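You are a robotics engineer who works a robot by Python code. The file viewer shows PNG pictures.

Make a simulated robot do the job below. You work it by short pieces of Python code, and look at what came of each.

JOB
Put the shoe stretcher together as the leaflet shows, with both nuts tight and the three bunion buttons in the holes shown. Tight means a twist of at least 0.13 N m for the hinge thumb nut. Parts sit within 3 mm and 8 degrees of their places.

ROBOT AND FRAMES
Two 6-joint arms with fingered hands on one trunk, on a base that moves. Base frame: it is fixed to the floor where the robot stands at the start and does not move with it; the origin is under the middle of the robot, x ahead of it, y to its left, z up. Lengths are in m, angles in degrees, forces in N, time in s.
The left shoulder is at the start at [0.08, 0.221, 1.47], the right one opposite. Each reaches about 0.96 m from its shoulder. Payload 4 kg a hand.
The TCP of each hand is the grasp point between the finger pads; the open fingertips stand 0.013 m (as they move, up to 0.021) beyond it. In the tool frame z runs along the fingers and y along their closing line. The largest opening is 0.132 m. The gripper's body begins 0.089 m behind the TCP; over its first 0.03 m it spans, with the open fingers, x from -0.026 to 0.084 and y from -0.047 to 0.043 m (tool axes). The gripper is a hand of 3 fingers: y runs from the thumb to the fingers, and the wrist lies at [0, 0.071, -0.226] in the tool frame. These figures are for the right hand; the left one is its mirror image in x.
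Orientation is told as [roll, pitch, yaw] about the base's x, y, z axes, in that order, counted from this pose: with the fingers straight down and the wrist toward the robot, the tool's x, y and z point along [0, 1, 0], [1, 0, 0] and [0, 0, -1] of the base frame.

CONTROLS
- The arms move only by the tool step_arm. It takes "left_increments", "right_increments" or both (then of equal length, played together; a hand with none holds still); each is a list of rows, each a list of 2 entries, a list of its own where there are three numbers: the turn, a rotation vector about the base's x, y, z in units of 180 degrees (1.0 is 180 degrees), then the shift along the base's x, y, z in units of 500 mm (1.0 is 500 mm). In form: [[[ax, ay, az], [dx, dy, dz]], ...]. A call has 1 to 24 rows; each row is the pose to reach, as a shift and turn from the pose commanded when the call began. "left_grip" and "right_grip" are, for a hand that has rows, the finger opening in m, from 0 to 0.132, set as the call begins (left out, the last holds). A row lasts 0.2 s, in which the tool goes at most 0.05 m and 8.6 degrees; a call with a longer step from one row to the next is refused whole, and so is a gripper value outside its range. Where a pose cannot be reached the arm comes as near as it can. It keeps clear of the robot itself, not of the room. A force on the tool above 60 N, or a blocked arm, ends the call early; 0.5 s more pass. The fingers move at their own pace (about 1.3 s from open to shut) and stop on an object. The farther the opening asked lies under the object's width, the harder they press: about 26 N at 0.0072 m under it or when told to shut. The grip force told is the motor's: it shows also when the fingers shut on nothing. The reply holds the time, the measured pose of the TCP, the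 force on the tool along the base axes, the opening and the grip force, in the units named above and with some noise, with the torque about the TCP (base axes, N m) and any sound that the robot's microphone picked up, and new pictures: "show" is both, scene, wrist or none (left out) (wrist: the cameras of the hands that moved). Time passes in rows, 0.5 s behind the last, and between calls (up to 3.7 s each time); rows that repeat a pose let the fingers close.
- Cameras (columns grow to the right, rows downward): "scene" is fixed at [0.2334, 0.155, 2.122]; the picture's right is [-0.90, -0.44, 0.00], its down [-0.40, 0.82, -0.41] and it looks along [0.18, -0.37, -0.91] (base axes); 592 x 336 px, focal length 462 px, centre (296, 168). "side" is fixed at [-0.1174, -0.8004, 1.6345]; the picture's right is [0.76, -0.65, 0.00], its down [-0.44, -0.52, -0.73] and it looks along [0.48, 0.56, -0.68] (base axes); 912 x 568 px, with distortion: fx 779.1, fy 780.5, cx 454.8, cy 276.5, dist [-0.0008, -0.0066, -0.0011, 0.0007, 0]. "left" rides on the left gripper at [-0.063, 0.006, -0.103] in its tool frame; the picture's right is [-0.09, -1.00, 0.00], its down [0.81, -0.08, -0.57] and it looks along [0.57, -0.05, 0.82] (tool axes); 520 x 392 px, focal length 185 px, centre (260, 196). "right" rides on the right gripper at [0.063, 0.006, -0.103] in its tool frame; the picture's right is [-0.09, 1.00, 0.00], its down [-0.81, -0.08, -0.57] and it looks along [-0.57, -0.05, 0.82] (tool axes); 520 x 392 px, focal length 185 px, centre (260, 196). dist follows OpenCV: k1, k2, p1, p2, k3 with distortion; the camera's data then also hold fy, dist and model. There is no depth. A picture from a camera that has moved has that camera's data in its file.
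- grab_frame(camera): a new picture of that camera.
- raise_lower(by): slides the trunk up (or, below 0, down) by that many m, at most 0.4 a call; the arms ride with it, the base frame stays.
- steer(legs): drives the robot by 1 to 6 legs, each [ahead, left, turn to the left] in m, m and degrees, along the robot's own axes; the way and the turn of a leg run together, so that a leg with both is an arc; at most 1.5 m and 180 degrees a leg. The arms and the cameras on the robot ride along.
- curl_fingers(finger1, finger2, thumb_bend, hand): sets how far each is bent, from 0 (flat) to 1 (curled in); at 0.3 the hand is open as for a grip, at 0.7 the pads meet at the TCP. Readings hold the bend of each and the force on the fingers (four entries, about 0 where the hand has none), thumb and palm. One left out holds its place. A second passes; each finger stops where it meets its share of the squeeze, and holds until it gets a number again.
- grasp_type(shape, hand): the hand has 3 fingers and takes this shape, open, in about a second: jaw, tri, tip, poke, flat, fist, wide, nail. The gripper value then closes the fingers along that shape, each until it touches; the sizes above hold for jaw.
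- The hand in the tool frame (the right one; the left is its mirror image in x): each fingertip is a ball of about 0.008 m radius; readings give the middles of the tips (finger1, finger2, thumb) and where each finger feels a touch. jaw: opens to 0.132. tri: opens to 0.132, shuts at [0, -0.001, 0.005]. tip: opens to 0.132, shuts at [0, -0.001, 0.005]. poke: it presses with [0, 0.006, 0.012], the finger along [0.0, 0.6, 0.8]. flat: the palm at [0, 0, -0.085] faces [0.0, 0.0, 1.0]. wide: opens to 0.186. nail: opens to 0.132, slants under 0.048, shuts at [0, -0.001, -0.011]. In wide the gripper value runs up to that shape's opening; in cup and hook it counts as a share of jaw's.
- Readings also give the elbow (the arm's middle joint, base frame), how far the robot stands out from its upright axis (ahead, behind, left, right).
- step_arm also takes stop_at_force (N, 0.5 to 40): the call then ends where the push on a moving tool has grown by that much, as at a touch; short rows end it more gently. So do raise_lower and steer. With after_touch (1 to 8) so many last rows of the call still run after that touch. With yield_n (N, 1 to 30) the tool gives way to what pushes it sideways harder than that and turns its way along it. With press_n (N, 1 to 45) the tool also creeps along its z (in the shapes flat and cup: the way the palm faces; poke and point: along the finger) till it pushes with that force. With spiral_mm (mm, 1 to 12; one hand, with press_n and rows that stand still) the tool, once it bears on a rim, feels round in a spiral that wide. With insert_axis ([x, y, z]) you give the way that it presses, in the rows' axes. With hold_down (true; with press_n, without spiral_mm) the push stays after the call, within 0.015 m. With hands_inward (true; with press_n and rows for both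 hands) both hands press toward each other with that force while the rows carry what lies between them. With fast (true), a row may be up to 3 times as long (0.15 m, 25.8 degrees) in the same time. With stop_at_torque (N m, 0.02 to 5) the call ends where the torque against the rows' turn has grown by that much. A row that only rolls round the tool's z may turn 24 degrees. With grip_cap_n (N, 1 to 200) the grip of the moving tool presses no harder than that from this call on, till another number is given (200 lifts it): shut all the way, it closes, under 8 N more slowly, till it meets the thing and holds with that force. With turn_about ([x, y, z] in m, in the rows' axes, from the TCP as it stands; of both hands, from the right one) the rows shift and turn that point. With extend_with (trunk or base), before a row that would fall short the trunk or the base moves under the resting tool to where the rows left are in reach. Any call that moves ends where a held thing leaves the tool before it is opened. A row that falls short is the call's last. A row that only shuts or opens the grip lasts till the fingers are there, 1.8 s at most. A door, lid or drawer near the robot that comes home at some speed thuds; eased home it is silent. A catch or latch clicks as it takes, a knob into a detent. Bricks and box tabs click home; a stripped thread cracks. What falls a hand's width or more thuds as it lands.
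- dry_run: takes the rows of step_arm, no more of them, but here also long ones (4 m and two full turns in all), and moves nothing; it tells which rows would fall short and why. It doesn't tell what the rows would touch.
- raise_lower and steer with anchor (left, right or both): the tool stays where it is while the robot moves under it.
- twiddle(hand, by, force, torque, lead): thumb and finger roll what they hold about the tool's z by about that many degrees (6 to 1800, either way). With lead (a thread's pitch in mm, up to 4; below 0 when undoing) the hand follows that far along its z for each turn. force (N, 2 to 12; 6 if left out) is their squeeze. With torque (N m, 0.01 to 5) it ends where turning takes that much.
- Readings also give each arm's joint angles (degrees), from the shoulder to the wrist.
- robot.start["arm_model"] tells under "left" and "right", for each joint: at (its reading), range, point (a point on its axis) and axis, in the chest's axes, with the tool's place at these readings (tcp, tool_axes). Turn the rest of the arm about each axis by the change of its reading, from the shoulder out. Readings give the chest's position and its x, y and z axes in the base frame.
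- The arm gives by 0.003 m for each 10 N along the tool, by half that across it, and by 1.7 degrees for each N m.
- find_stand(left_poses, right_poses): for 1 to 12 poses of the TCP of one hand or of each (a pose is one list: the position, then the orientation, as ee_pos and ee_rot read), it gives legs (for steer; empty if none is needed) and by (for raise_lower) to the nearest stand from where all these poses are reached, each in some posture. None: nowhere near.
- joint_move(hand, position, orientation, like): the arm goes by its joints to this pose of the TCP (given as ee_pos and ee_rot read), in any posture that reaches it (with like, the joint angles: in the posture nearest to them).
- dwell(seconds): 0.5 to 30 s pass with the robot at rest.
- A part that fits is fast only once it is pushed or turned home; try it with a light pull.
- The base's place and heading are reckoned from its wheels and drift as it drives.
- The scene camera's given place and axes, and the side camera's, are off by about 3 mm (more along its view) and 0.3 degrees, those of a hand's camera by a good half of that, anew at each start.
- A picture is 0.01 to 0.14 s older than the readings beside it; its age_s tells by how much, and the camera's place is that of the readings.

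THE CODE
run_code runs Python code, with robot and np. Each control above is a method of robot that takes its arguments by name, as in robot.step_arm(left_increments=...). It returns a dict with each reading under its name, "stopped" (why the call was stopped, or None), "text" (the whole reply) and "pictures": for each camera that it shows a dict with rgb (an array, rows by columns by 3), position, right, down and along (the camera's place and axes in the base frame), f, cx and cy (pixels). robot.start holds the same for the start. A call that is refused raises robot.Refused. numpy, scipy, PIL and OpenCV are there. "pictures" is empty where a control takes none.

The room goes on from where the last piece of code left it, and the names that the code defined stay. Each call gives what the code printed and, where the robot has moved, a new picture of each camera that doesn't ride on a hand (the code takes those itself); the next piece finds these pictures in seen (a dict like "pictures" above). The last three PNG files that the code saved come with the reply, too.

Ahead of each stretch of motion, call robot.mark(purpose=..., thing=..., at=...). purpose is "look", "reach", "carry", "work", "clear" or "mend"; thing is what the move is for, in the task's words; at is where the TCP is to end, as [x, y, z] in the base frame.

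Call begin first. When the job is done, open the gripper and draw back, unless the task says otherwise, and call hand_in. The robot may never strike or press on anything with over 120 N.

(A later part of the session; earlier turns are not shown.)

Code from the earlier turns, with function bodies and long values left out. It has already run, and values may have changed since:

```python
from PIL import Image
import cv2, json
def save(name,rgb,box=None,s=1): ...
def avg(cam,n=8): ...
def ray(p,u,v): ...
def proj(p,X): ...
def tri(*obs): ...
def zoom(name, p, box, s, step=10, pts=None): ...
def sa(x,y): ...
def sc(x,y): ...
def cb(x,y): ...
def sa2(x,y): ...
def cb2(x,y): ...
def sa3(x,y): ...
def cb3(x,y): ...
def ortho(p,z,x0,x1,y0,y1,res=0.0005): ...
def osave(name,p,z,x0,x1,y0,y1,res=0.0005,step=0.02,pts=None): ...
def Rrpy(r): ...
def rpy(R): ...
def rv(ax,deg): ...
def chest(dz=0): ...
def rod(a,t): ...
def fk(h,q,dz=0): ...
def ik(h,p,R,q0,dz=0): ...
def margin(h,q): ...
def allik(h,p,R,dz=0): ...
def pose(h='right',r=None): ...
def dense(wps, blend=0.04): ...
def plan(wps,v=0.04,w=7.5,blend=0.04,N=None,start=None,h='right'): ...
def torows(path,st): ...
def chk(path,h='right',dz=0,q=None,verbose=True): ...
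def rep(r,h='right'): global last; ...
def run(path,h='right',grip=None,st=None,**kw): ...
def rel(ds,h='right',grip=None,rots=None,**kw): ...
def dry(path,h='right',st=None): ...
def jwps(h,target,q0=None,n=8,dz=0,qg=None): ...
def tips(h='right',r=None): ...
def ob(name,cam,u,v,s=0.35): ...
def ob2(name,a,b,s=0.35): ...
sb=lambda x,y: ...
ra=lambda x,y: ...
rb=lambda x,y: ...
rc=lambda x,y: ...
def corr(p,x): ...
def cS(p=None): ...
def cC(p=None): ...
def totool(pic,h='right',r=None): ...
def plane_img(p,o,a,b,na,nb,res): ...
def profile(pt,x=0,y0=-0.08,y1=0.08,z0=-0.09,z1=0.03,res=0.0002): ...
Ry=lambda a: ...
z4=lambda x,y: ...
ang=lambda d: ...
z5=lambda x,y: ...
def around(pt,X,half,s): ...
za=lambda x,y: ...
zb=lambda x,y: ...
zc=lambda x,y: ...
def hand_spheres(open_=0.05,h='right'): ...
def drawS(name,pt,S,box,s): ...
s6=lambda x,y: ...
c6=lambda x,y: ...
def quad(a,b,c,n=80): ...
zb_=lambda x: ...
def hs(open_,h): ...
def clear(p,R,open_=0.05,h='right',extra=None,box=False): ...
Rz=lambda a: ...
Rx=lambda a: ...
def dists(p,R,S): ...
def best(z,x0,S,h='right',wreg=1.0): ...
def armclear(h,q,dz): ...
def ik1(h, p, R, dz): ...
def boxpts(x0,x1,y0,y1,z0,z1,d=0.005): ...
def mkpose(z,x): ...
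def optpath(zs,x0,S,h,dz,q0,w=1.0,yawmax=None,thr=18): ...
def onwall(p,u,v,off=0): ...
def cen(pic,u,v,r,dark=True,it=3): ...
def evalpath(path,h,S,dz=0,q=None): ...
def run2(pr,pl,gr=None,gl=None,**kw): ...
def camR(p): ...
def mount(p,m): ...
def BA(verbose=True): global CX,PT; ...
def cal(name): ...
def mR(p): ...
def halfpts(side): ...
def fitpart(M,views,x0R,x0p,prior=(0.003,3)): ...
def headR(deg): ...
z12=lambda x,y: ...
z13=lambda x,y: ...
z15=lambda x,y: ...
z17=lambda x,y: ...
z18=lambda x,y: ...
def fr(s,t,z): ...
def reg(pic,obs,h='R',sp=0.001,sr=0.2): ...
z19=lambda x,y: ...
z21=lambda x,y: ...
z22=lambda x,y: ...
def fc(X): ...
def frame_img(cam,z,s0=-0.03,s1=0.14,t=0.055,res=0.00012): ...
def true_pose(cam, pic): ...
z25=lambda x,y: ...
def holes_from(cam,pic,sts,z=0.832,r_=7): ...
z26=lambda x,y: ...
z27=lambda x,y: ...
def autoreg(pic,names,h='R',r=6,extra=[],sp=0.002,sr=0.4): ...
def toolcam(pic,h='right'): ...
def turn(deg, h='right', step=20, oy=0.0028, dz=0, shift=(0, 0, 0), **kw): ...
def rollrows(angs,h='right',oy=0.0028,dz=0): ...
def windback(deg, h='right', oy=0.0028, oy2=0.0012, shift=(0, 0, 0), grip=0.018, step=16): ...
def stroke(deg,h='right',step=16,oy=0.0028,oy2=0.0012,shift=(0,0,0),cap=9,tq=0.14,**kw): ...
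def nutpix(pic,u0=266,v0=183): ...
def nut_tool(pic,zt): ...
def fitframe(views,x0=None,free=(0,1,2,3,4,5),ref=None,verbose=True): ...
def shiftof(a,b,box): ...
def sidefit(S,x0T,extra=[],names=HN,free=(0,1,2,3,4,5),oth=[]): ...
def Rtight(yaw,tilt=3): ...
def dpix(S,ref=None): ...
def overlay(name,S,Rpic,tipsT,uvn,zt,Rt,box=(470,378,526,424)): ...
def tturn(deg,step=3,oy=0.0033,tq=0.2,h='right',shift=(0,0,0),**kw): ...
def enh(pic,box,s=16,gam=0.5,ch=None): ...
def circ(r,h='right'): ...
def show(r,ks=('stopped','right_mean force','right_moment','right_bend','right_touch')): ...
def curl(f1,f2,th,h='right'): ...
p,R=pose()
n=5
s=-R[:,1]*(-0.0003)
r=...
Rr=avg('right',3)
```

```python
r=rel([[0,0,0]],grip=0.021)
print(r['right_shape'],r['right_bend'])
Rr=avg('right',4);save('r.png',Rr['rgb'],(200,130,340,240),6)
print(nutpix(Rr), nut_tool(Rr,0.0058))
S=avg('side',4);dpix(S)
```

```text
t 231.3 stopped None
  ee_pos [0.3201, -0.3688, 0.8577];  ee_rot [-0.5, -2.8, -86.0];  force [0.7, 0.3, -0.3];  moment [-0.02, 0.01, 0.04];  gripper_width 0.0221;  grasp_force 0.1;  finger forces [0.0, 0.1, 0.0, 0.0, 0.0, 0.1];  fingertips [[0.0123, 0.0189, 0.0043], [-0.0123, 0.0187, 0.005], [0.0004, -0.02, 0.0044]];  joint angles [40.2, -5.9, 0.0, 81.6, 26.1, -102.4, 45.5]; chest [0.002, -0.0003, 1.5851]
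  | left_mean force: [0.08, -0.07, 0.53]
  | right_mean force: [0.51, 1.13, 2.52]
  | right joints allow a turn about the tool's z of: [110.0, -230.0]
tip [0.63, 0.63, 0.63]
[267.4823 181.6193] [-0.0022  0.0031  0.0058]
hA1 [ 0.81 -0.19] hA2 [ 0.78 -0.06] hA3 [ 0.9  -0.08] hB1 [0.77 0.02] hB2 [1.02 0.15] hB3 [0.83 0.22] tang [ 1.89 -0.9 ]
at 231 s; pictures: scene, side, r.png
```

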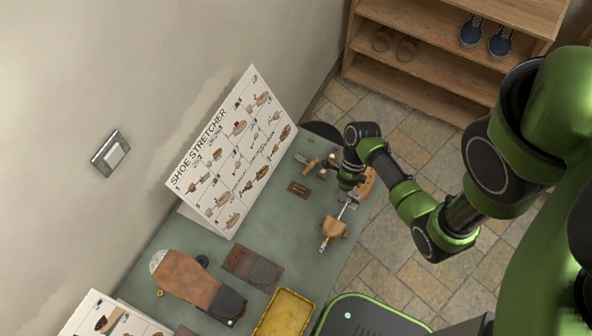

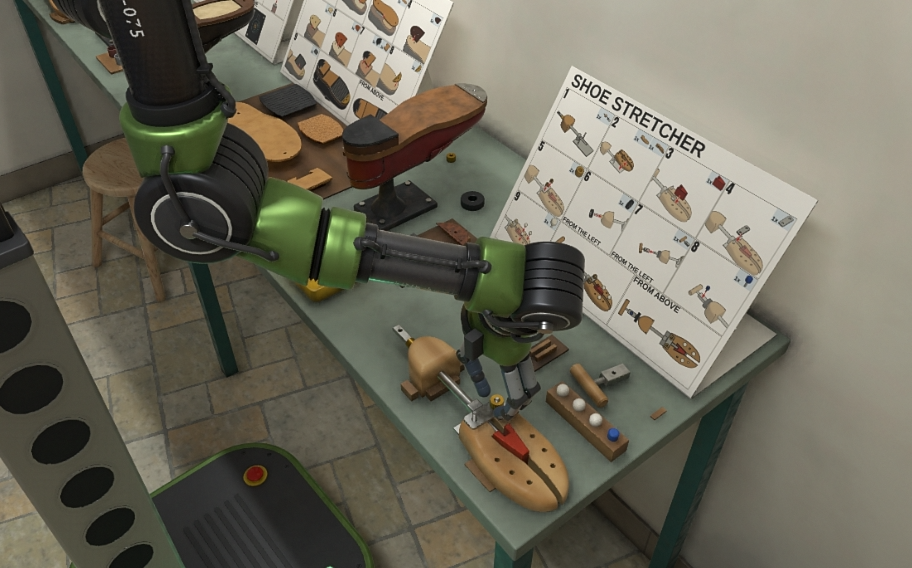

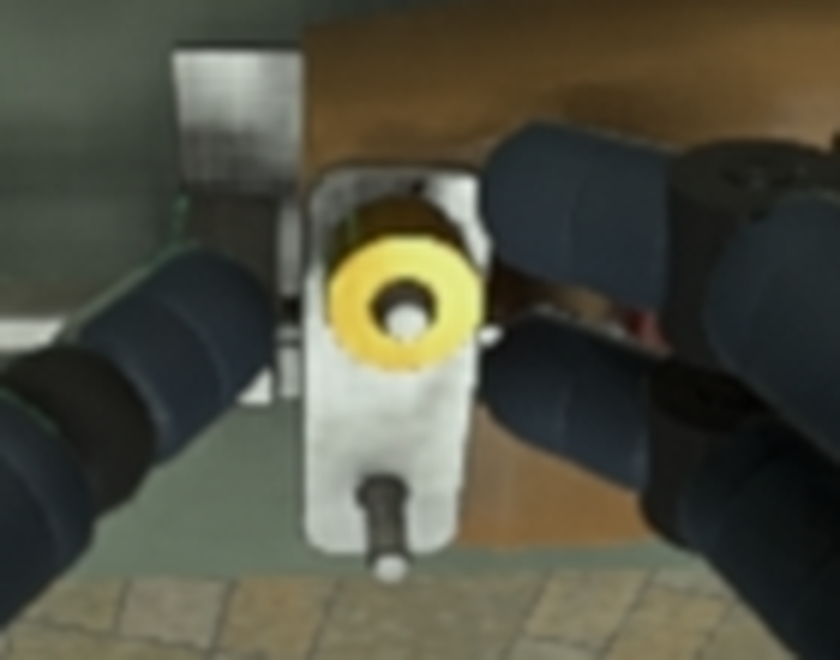

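```python
r=rel([[0,0,-0.0006]]*4,grip=0.001,grip_cap_n=22)
print(r['right_shape'],r['right_bend'])
Rr=avg('right',4);save('r.png',Rr['rgb'],(200,130,340,240),6)
```

```text
t 232.8 stopped None
  ee_pos [0.3203, -0.3671, 0.857];  ee_rot [-0.5, -2.7, -85.9];  force [1.1, 0.5, 0.6];  moment [-0.01, 0.0, 0.04];  gripper_width 0.0102;  grasp_force 18.5;  finger forces [9.8, 11.0, 0.1, 0.0, 16.7, 0.0];  fingertips [[0.0124, 0.0118, 0.0042], [-0.0119, 0.0114, 0.0042], [0.0003, -0.0117, 0.0037]];  joint angles [40.2, -6.0, 0.0, 81.5, 26.1, -102.3, 45.4]; chest [0.0023, -0.0003, 1.5851]
  | left_mean force: [0.1, 0.05, -0.04]
  | right_mean force: [1.06, 0.05, -0.21]
  | right_touch: [[0.0069, 0.0099, 0.0039], [-0.0076, 0.008, 0.0049], [-0.0016, -0.0053, 0.004]]
  | right joints allow a turn about the tool's z of: [110.0, -230.0]
tip [0.68, 0.68, 0.67]
at 233 s; pictures: scene, side, r.png
```

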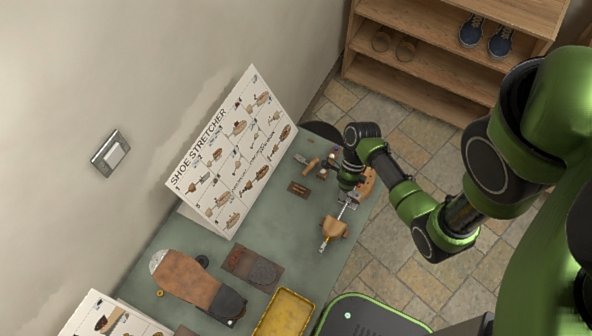

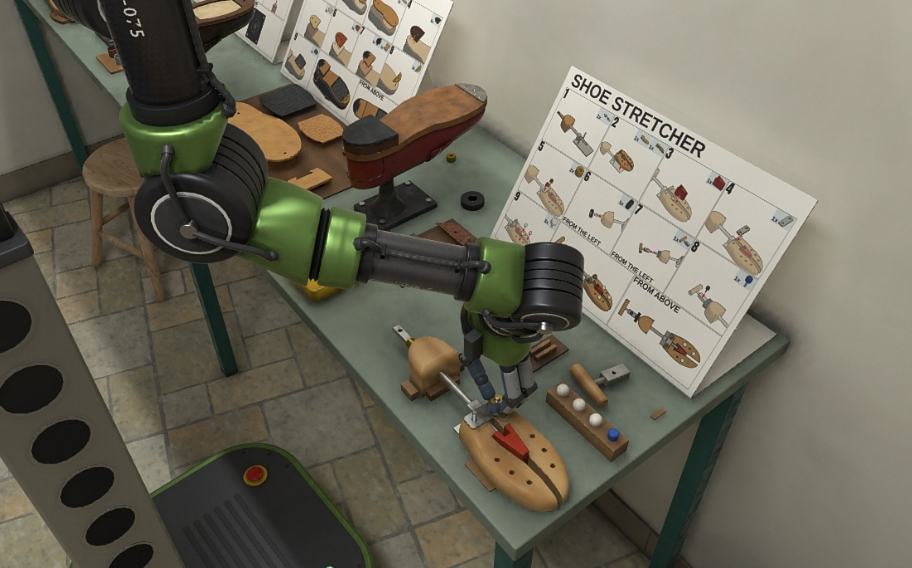

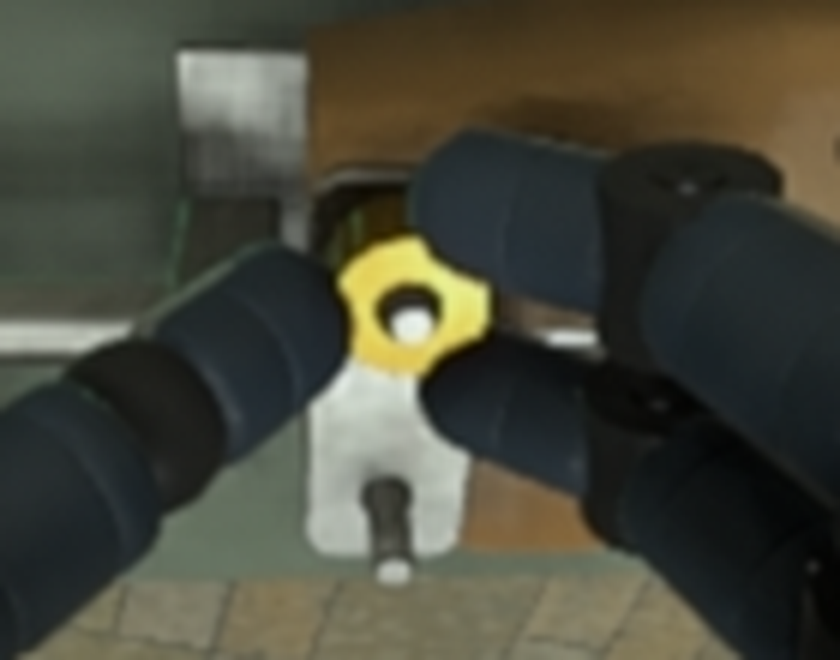

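```python
p,R=pose()
n=6
r=rel([[0,0,0]]*(n+1),rots=[[0,0,-3*(i+1)] for i in range(n)]+[[0,0,-3*n]],turn_about=(R@np.array([0.0,0.0033,0.004])).tolist(),stop_at_torque=0.17)
Rr=avg('right',3);save('r.png',Rr['rgb'],(200,130,340,240),6)
```

```text
t 234.7 stopped None
  ee_pos [0.3219, -0.3686, 0.8597];  ee_rot [-0.5, -2.8, -104.0];  force [-3.5, 0.8, 7.2];  moment [0.04, -0.01, 0.03];  gripper_width 0.0097;  grasp_force 21.9;  finger forces [13.1, 13.1, 0.1, 0.0, 30.6, 0.1];  fingertips [[0.0122, 0.0109, 0.0039], [-0.0119, 0.009, 0.0036], [0.0005, -0.0056, 0.0006]];  joint angles [42.0, -8.2, 0.0, 84.2, 32.2, -95.0, 59.5]; chest [0.0002, 0.0005, 1.5839]
  | right_touch: [[0.0076, 0.0078, 0.0113], [-0.0071, 0.006, 0.0113], [0.0008, -0.0046, 0.0093]]
  | right joints allow a turn about the tool's z of: [100.0, -250.0]
at 235 s; pictures: scene, side, r.png
```

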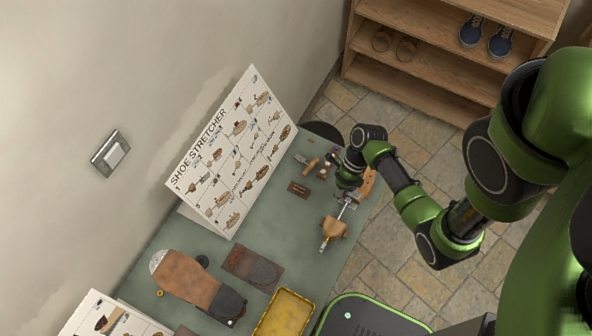

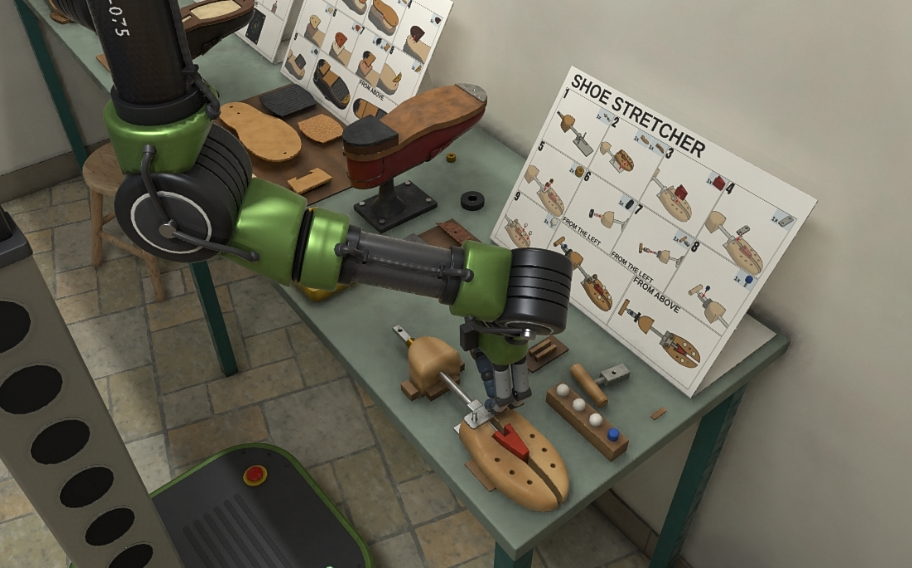

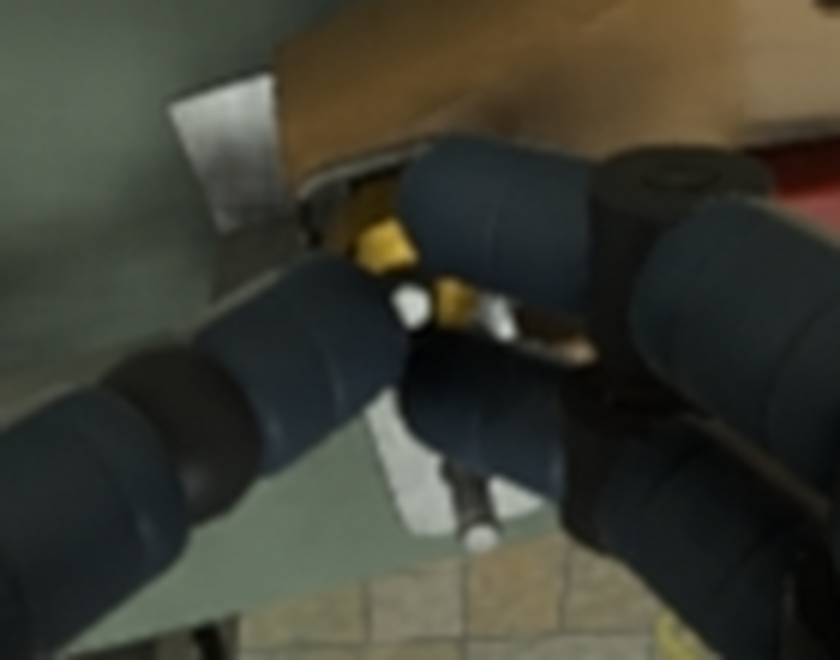

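```python
p,R=pose()
from scipy.spatial.transform import Rotation as Ro
Rt=Rtight(-104,1.0)
dv=np.degrees(Ro.from_matrix(Rt@R.T).as_rotvec());print(dv)
r=rel([[0,0,0]]*3+[[0,0,-0.0009]],rots=[[0,0,0]]*3+[dv],grip=0.021,turn_about=(R@np.array([0.0,0.0033,0.004])).tolist())
Rr=avg('right',4);save('r.png',Rr['rgb'],(200,130,340,240),6)
print(nutpix(Rr), nut_tool(Rr,0.0035))
S=avg('side',4);dpix(S)
```

```text
[ 1.6256 -0.9204  0.0166]
t 237.6 stopped None
  ee_pos [0.3218, -0.368, 0.8552];  ee_rot [0.5, -1.2, -103.9];  force [0.3, 0.9, 0.3];  moment [-0.04, 0.05, 0.01];  gripper_width 0.0208;  grasp_force 0.0;  finger forces [0.1, 0.1, 0.0, 0.0, 0.0, 0.0];  fingertips [[0.0121, 0.0185, 0.0058], [-0.0108, 0.0191, 0.0057], [0.0002, -0.02, 0.0037]];  joint angles [43.5, -7.9, 0.0, 83.0, 33.5, -95.3, 57.3]; chest [0.0022, -0.0, 1.5837]
  | right joints allow a turn about the tool's z of: [100.0, -250.0]
[267.4979 182.2124] [-0.0013  0.0031  0.0035]
hA1 [ 1.02 -0.28] hA2 [ 1.1 -0.2] hA3 [ 1.16 -0.2 ] hB1 [ 0.71 -0.11] hB2 [1.13 0.02] hB3 [0.98 0.05] tang [ 1.79 -0.86]
at 238 s; pictures: scene, side, r.png
```

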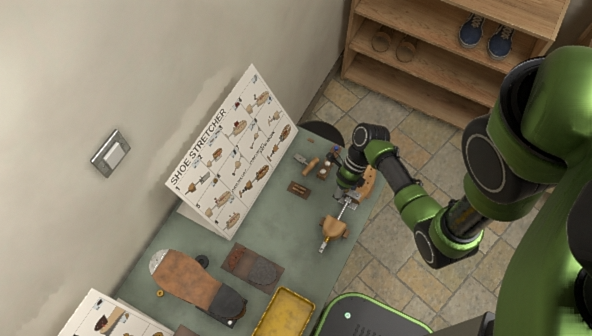

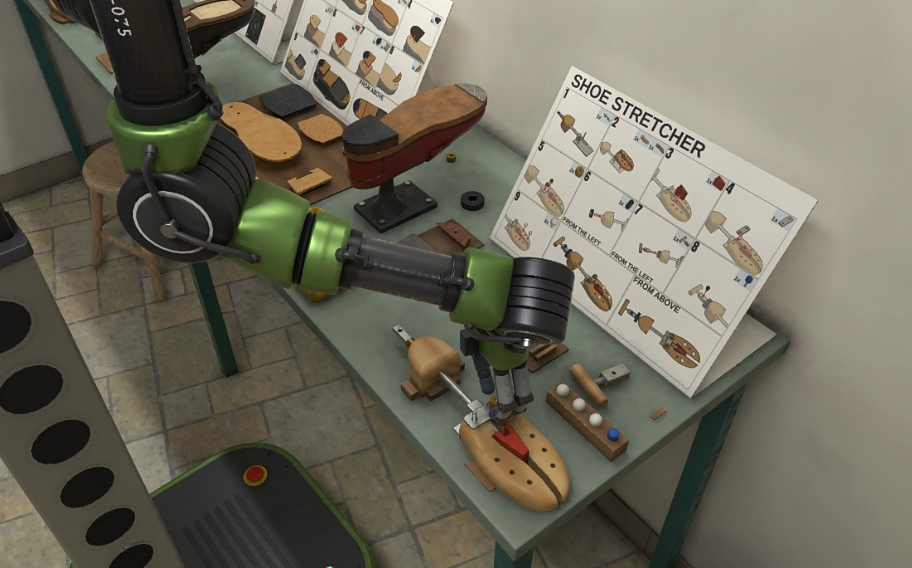

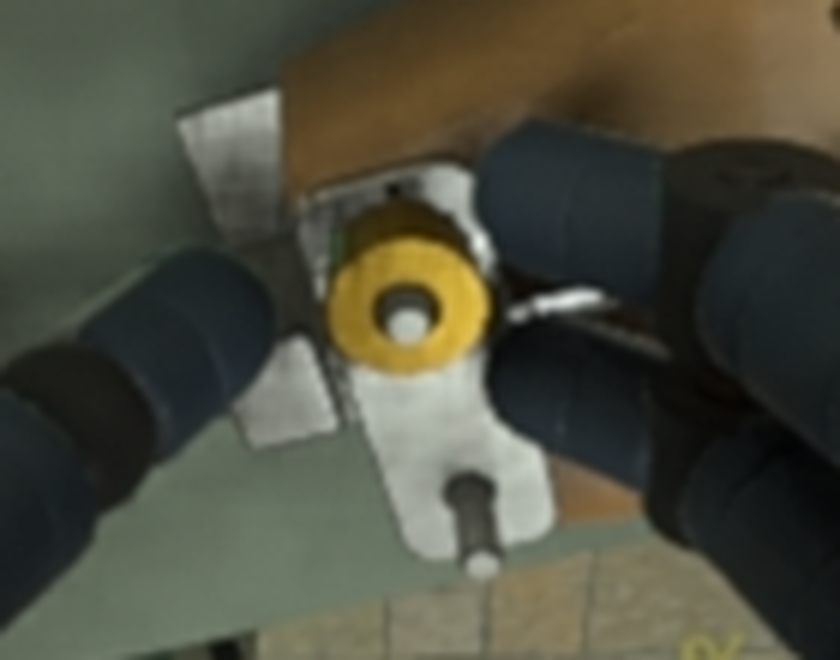

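```python
r=rel([[0,0,0]]*4,grip=0.001,grip_cap_n=18)
def tz(r,h='right'):
    t=r.get(h+'_touch');return t
t=tz(r);print(t)
ok=t is not None and all((x is not None) and len(x)==3 and x[2]<0.0075 for x in t)
print(ok)
if ok:
    p,R=pose()
    a=[7,19,31,40]
    r=rel([[0,0,0]]*len(a),rots=[[0,0,-x] for x in a],turn_about=(R@np.array([0.0,0.0033,0.004])).tolist(),stop_at_torque=0.16)
Rr=avg('right',3);save('r.png',Rr['rgb'],(200,130,340,240),6)
```

```text
t 239.3 stopped None
  ee_pos [0.3221, -0.3657, 0.8572];  ee_rot [0.7, -0.9, -103.9];  force [5.0, 6.8, 6.7];  moment [0.08, -0.04, -0.02];  gripper_width 0.0026;  grasp_force 17.3;  finger forces [0.0, 7.1, 0.0, 0.0, 21.2, 0.0];  fingertips [[0.0121, -0.0054, -0.0001], [-0.0116, 0.0149, 0.0048], [0.0001, -0.003, 0.0005]];  joint angles [43.4, -8.0, 0.0, 83.4, 33.7, -95.5, 57.5]; chest [0.0018, 0.0016, 1.5849]
  | left_mean force: [0.02, 0.18, -0.07]
  | right_mean force: [2.61, 1.72, 2.18]
  | right_touch: [-, [-0.0063, 0.0136, 0.0121], [-0.0003, -0.0016, 0.0057]]
  | right joints allow a turn about the tool's z of: [100.0, -250.0]
[None, [-0.0063, 0.0136, 0.0121], [-0.0003, -0.0016, 0.0057]]
False
at 239 s; pictures: scene, side, r.png
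```

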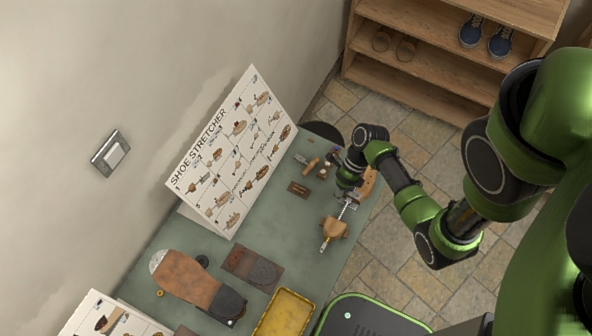

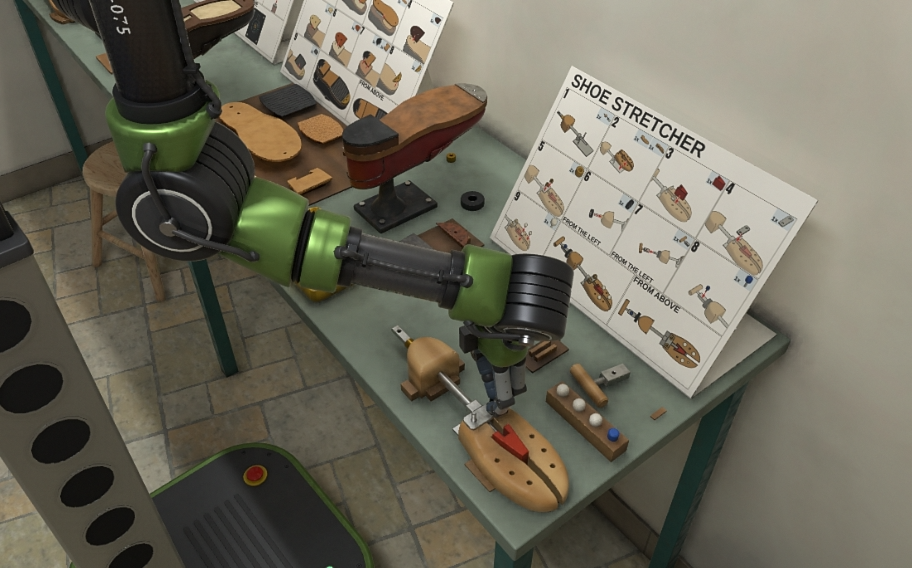

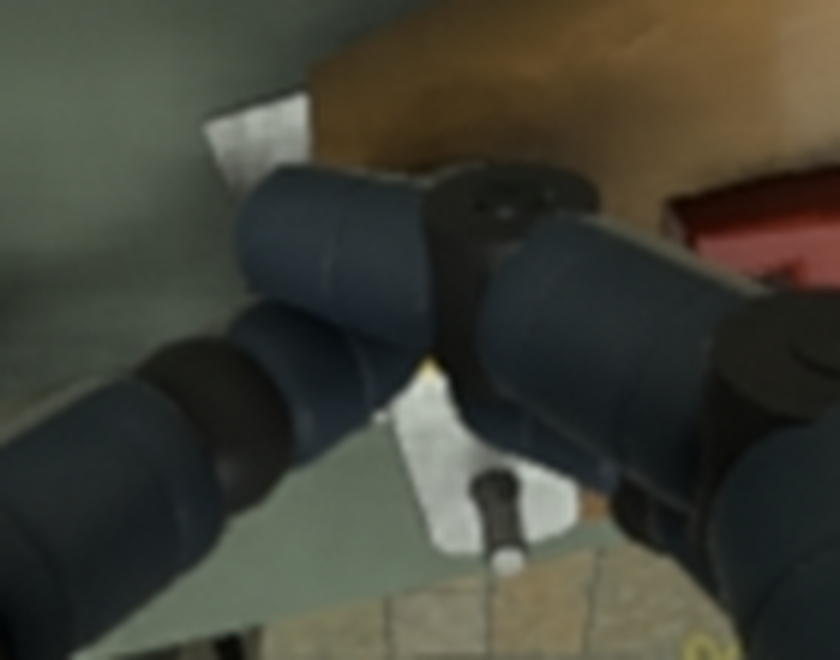

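```python
robot.mark(purpose='mend',thing='first hinge thumb nut',at=[0.322,-0.368,0.866])
r=rep(robot.curl_fingers(finger2=0.63,thumb_bend=0.64,hand='right'),'right')
Rr=avg('right',3);save('r.png',Rr['rgb'],(200,130,340,240),6)
S=avg('side',4);dpix(S)
u,v=proj(S,np.array([0.31,-0.365,0.85]))
save('s.png',S['rgb'],(int(u-50),int(v-45),int(u+50),int(v+45)),9)
```

```text
t 240.3 stopped None
  ee_pos [0.3218, -0.3685, 0.8558];  ee_rot [0.5, -1.1, -103.9];  force [-0.4, -0.7, 0.5];  moment [0.06, 0.0, 0.01];  gripper_width 0.0028;  grasp_force 0.1;  finger forces [0.1, 0.1, 0.0, 0.0, 0.1, 0.1];  fingertips [[0.0118, -0.0079, -0.0011], [-0.0122, 0.02, 0.0049], [-0.0006, -0.0191, 0.0036]];  joint angles [43.5, -7.9, 0.0, 82.9, 33.5, -95.3, 57.3]; chest [0.0023, 0.0002, 1.5841]
  | left_mean force: [-0.25, -0.05, 0.01]
  | right_mean force: [1.03, 2.0, 2.48]
hA1 [0.81 0.25] hA2 [0.82 0.42] hA3 [1.1  0.16] hB1 [0.3  0.17] hB2 [0.56 0.27] hB3 [0.57 0.3 ] tang [ 0.91 -0.31]
at 240 s; pictures: scene, side, r.png, s.png
```

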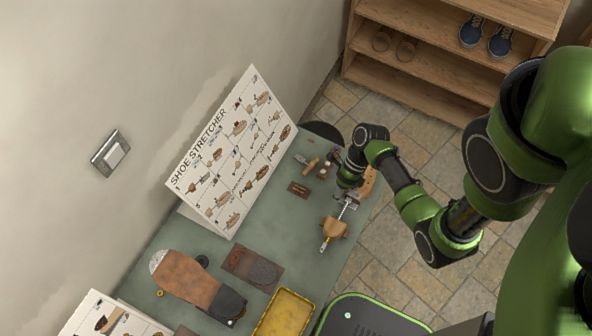

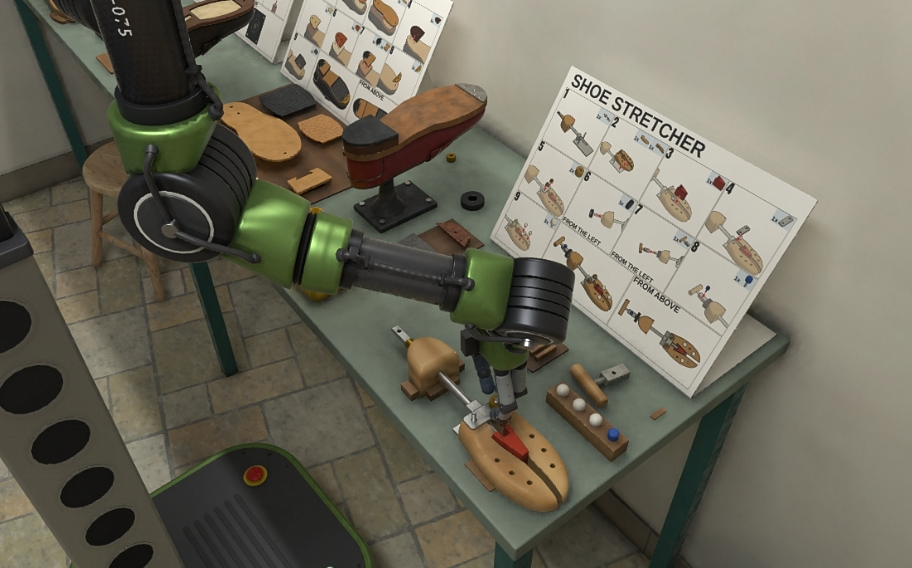

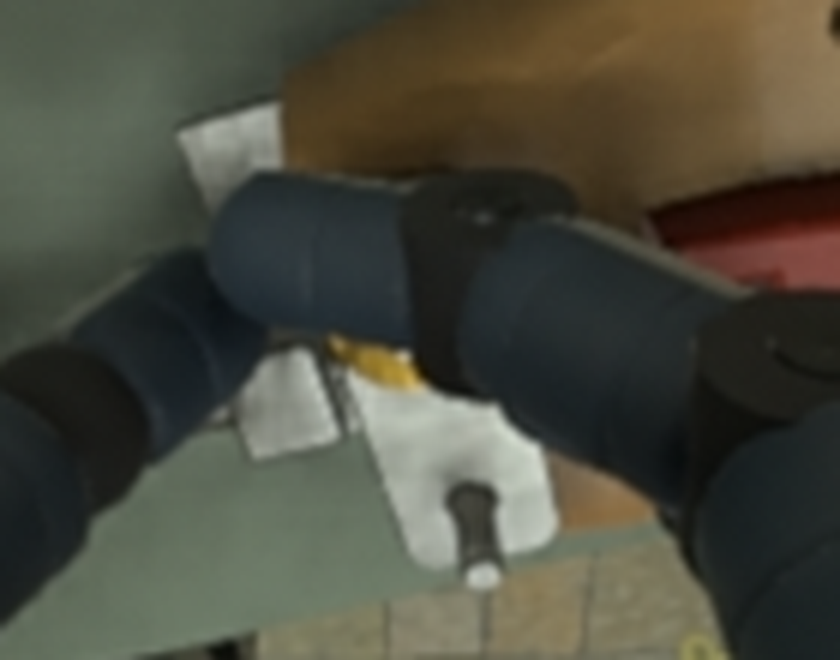

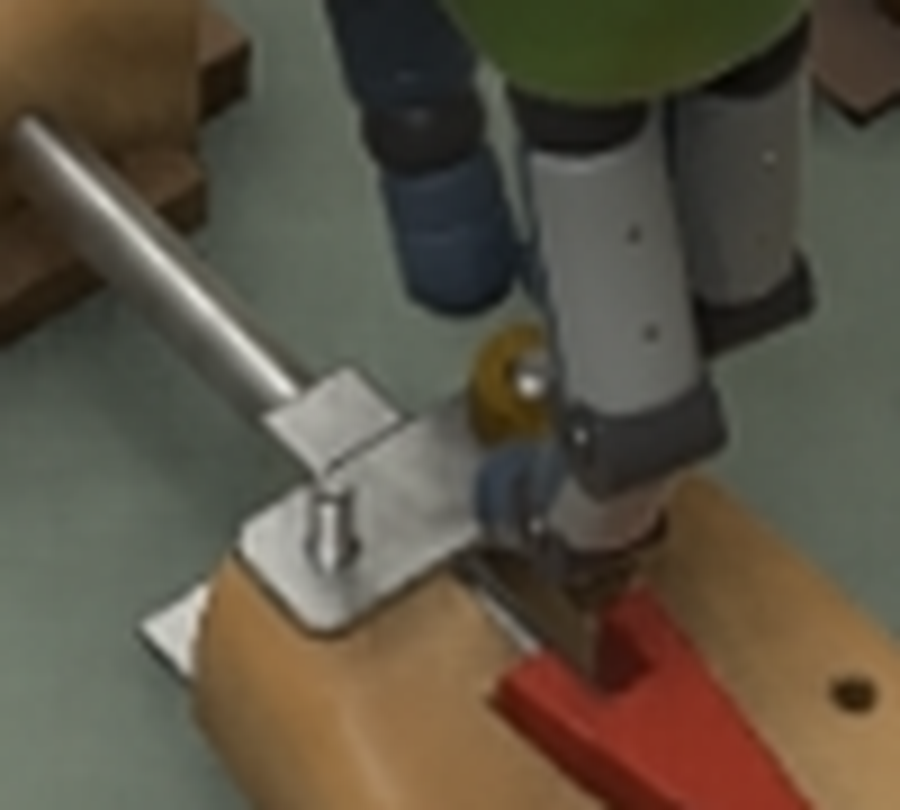

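```python
import linecache
ks=[k for k in linecache.cache if not k.startswith('/')]
p,R=pose()
piv=R@np.array([0.0,0.0033,0.004])
r=rel([[0,0,0.006],[0,0,0.012]],rots=[[0,0,3],[0,0,10]],turn_about=piv.tolist())
p,R=pose()
Rt=Rtight(-66,2.0)
dv=np.degrees(Ro.from_matrix(Rt@R.T).as_rotvec());print(dv)
k=[0.1,0.35,0.6,0.85,1,1,1];z=[0,0,0,-0.002,-0.005,-0.008,-0.0100]
# the frame went about 1 mm toward -x and -y
s=np.array([-0.0007,-0.0003,0])
r=rel([s*a+[0,0,b] for a,b in zip(k,z)],rots=[dv*a for a in k],turn_about=(R@np.array([0.0,0.0033,0.004])).tolist(),grip=0.021,grip_cap_n=26)
Rr=avg('right',12);save('r.png',Rr['rgb'],(200,130,340,240),6);R80=Rr
print(nutpix(Rr), nut_tool(Rr,0.005))
```

```text
t 241.3 stopped None
  ee_pos [0.3202, -0.3681, 0.8684];  ee_rot [0.2, -0.9, -93.9];  force [-0.6, -0.2, 0.3];  moment [0.03, 0.01, 0.0];  gripper_width 0.0018;  grasp_force 0.1;  finger forces [0.1, 0.0, 0.0, 0.1, 0.1, 0.1];  fingertips [[0.0118, -0.0079, -0.0011], [-0.0122, 0.02, 0.0049], [0.0005, -0.019, 0.0043]];  joint angles [42.5, -7.0, 0.0, 84.2, 30.5, -102.1, 51.1]; chest [0.0025, -0.0001, 1.5841]
  | right joints allow a turn about the tool's z of: [110.0, -50.0]
[-1.1291  0.005  27.894 ]
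t 243.1 stopped None
  ee_pos [0.3187, -0.3701, 0.8576];  ee_rot [0.3, -1.9, -66.2];  force [1.2, -0.1, 0.4];  moment [0.02, -0.02, -0.02];  gripper_width 0.0215;  grasp_force 0.2;  finger forces [0.1, 0.0, 0.1, 0.1, 0.0, 0.0];  fingertips [[0.0117, 0.0179, 0.0048], [-0.0123, 0.0186, 0.0046], [0.0005, -0.019, 0.0043]];  joint angles [38.4, -4.1, 0.0, 79.7, 18.0, -109.3, 28.5]; chest [0.0024, -0.0001, 1.5841]
  | right joints allow a turn about the tool's z of: [130.0, -210.0]
[266.2819 181.0899] [-0.0013  0.0023  0.005 ]
at 243 s; pictures: scene, side, r.png
```

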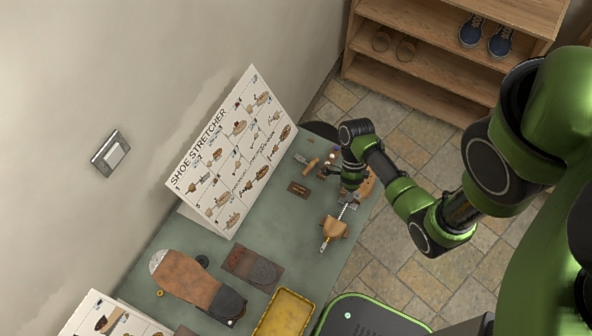

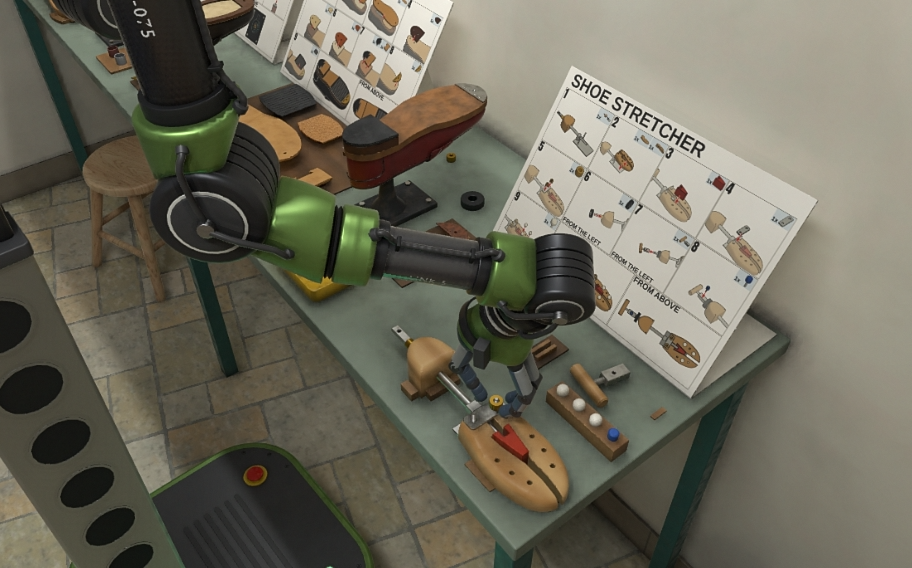

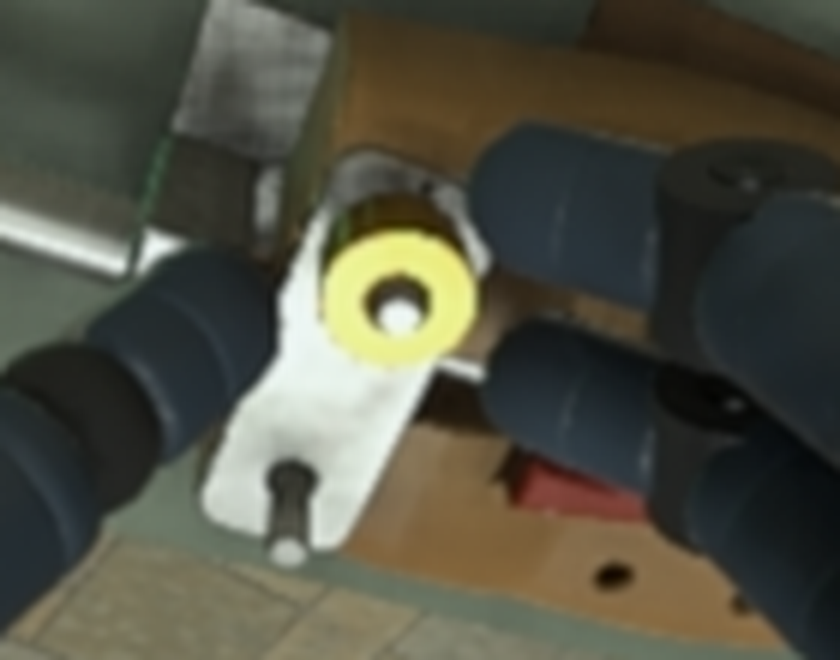

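```python
robot.mark(purpose='work',thing='first hinge thumb nut',at=[0.319,-0.370,0.857])
r=rel([[0,0,-0.0009]])
r=curl(0.689,0.705,0.697)
Rr=avg('right',3);save('r.png',Rr['rgb'],(200,130,340,240),6)
```

```text
t 243.3 stopped None
  ee_pos [0.3187, -0.3701, 0.8575];  ee_rot [0.3, -1.9, -66.2];  force [-0.2, -0.2, -0.6];  moment [-0.01, 0.01, -0.02];  gripper_width 0.0215;  grasp_force 0.1;  finger forces [0.1, 0.1, 0.0, 0.1, 0.1, 0.1];  fingertips [[0.0117, 0.0179, 0.0048], [-0.0123, 0.0186, 0.0046], [0.0005, -0.019, 0.0043]];  joint angles [38.4, -4.1, 0.0, 79.7, 18.1, -109.2, 28.5]; chest [0.0024, -0.0001, 1.5841]
  | right joints allow a turn about the tool's z of: [130.0, -210.0]
t 244.7 stopped None
  ee_pos [0.3185, -0.3686, 0.8563];  ee_rot [0.3, -1.9, -66.2];  force [-1.3, 0.5, -0.2];  moment [-0.01, 0.02, 0.01];  gripper_width 0.0095;  grasp_force 0.9;  finger forces [0.2, 1.5, 0.0, 0.0, 0.3, 0.0];  fingertips [[0.0123, 0.0116, 0.0052], [-0.0121, 0.0059, 0.003], [0.0005, -0.0099, 0.0029]];  joint angles [38.2, -4.1, 0.0, 79.5, 18.1, -109.0, 28.6]; chest [0.0023, -0.0002, 1.584]
  | left_mean force: [-0.02, -0.08, 0.02]
  | right_mean force: [-1.16, -0.39, 1.01]
  | right_touch: [-, [-0.0055, 0.0073, 0.0062], -]
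  bend [0.68, 0.71, 0.68]
at 245 s; pictures: scene, side, r.png
```

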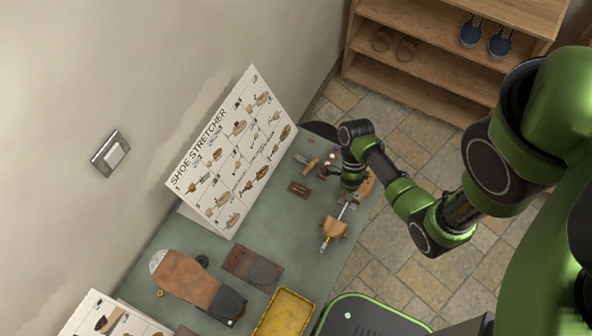

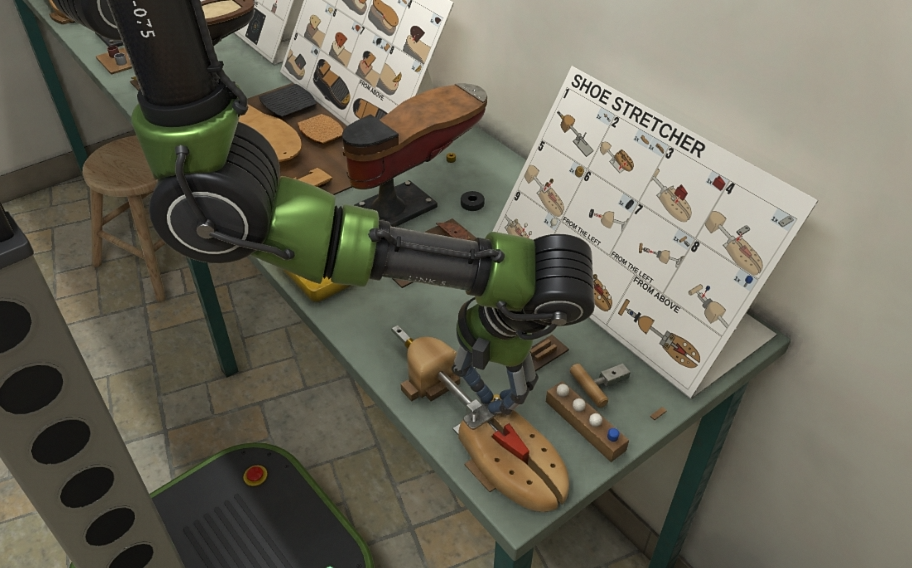

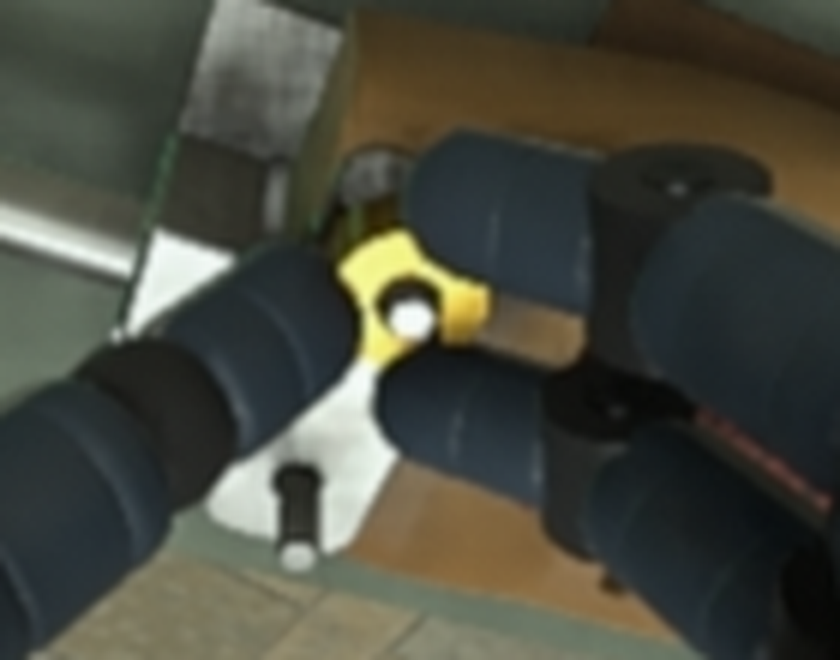

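```python
r=rep(robot.dwell(seconds=1.0),'right')
Rr=avg('right',30);R81=Rr
S=avg('side',10)
u,v=proj(S,np.array([0.319,-0.369,0.85]))
save('s.png',S['rgb'],(int(u-30),int(v-30),int(u+30),int(v+25)),15)
Image.fromarray(np.hstack([enh(R80,(246,158,288,200),12),enh(R81,(246,158,288,200),12)])).save('c.png')
```

```text
t 245.7 stopped None
  ee_pos [0.3185, -0.3691, 0.857];  ee_rot [0.1, -1.9, -66.2];  force [-3.2, -0.4, 1.4];  moment [-0.01, 0.02, 0.06];  gripper_width 0.0128;  grasp_force 0.0;  finger forces [0.1, 0.0, 0.1, 0.0, 0.1, 0.0];  fingertips [[0.0119, 0.0128, 0.0058], [-0.0123, 0.0037, 0.0057], [0.0001, -0.0126, 0.005]];  joint angles [38.2, -4.0, 0.0, 79.5, 17.9, -109.2, 28.7]; chest [0.0018, 0.0001, 1.5841]
  | left_mean force: [-0.09, 0.08, -0.11]
  | right_mean force: [-1.02, 0.07, 2.19]
at 246 s; pictures: scene, side, s.png, c.png
```

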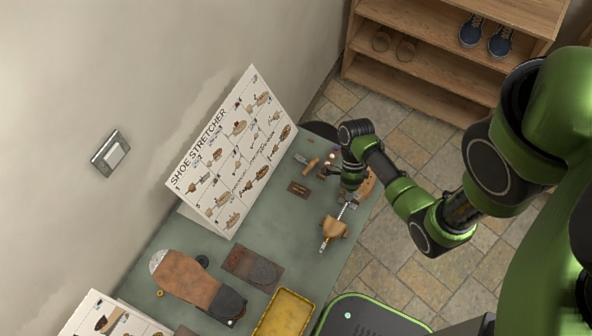

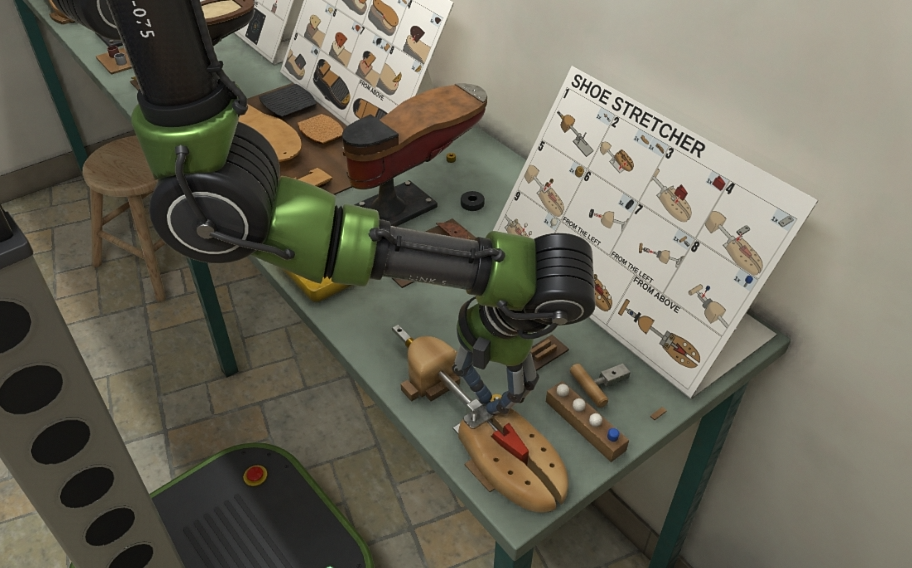

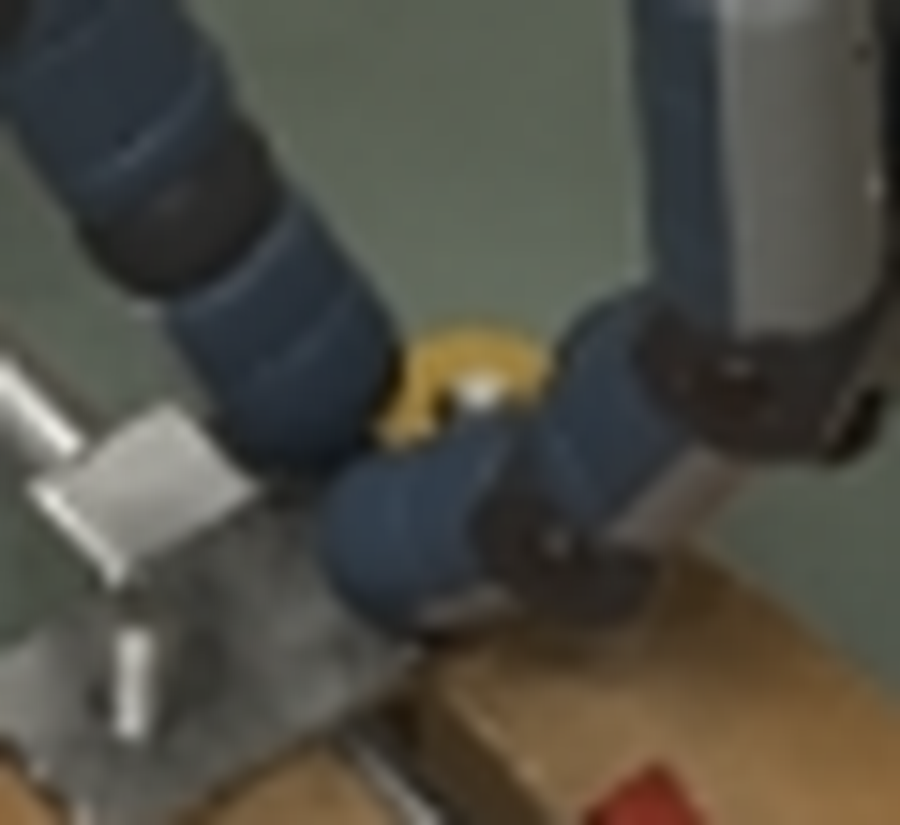

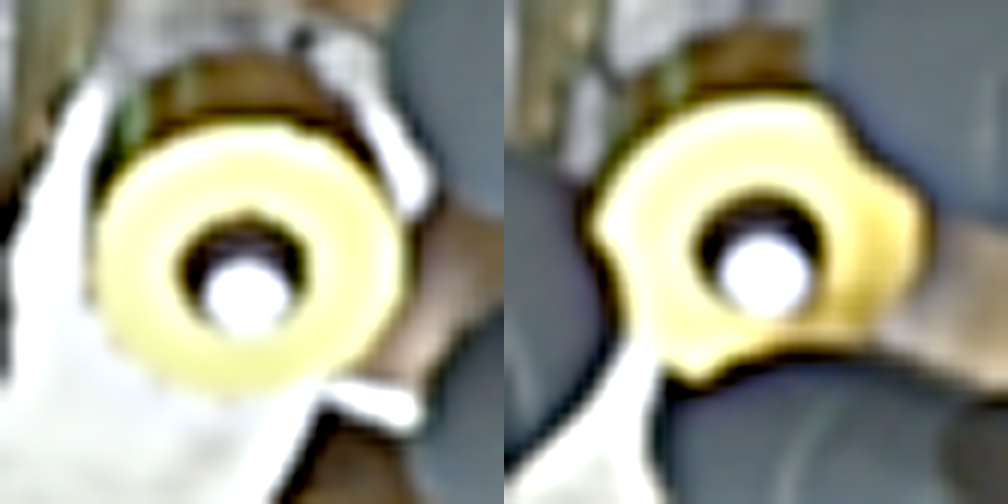

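```python
def br(r,h='right'):
    print('t',r['time'],'F',r[h+'_force'],'mean',r.get(h+'_mean force'),'M',r[h+'_moment'],'ff',[r[h+'_finger forces'][i] for i in(0,1,4)],'tips',(np.array(r[h+'_fingertips'])*1000).round(1).tolist(),'touch',r.get(h+'_touch'),'b',r[h+'_bend'])
ims=[]
for i in range(4):
    r=robot.dwell(seconds=0.5);last=r;br(r)
    g=avg('right',3);ims.append(cv2.resize(g['rgb'][150:215,235:300].astype(np.uint8),None,fx=7,fy=7,interpolation=cv2.INTER_CUBIC))
Image.fromarray(np.vstack([np.hstack(ims[:2]),np.hstack(ims[2:])])).save('c.png')
```

```text
t 247.0 F [-2.2, -0.4, 0.8] mean [-3.08, -0.44, 3.72] M [0.01, 0.07, -0.05] ff [0.2, 2.7, 0.3] tips [[11.9, 12.8, 5.8], [-12.2, 3.3, 5.9], [-0.3, -11.2, 4.4]] touch [None, [-0.0072, 0.003, 0.0143], [-0.0007, -0.0058, 0.0049]] b [0.67, 0.72, 0.69]
t 247.5 F [-2.0, -0.9, 0.8] mean [-2.39, 0.24, 2.64] M [0.04, 0.03, -0.01] ff [0.2, 1.5, 0.4] tips [[11.9, 12.8, 5.8], [-12.5, 2.0, 6.5], [-0.3, -11.2, 4.4]] touch [None, [-0.007, 0.003, 0.0132], [0.0003, -0.006, 0.0048]] b [0.67, 0.72, 0.69]
t 248.0 F [-2.1, 1.7, 4.3] mean [-2.58, 0.46, 3.58] M [0.04, 0.07, 0.06] ff [0.0, 0.9, 0.3] tips [[11.9, 12.8, 5.8], [-12.5, 2.0, 6.5], [-0.3, -11.2, 4.4]] touch [None, [-0.0068, 0.0025, 0.0118], [0.0005, -0.0056, 0.0047]] b [0.67, 0.72, 0.69]
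t 248.5 F [-1.2, 0.6, -0.7] mean [-1.88, 0.53, 2.82] M [-0.03, 0.03, 0.0] ff [0.2, 1.8, 0.6] tips [[12.7, 12.6, 6.1], [-12.5, 2.0, 6.5], [-0.3, -11.2, 4.4]] touch [None, [-0.0068, 0.0036, 0.012], [-0.0003, -0.0052, 0.0045]] b [0.67, 0.72, 0.69]
at 249 s; pictures: scene, side, c.png
```

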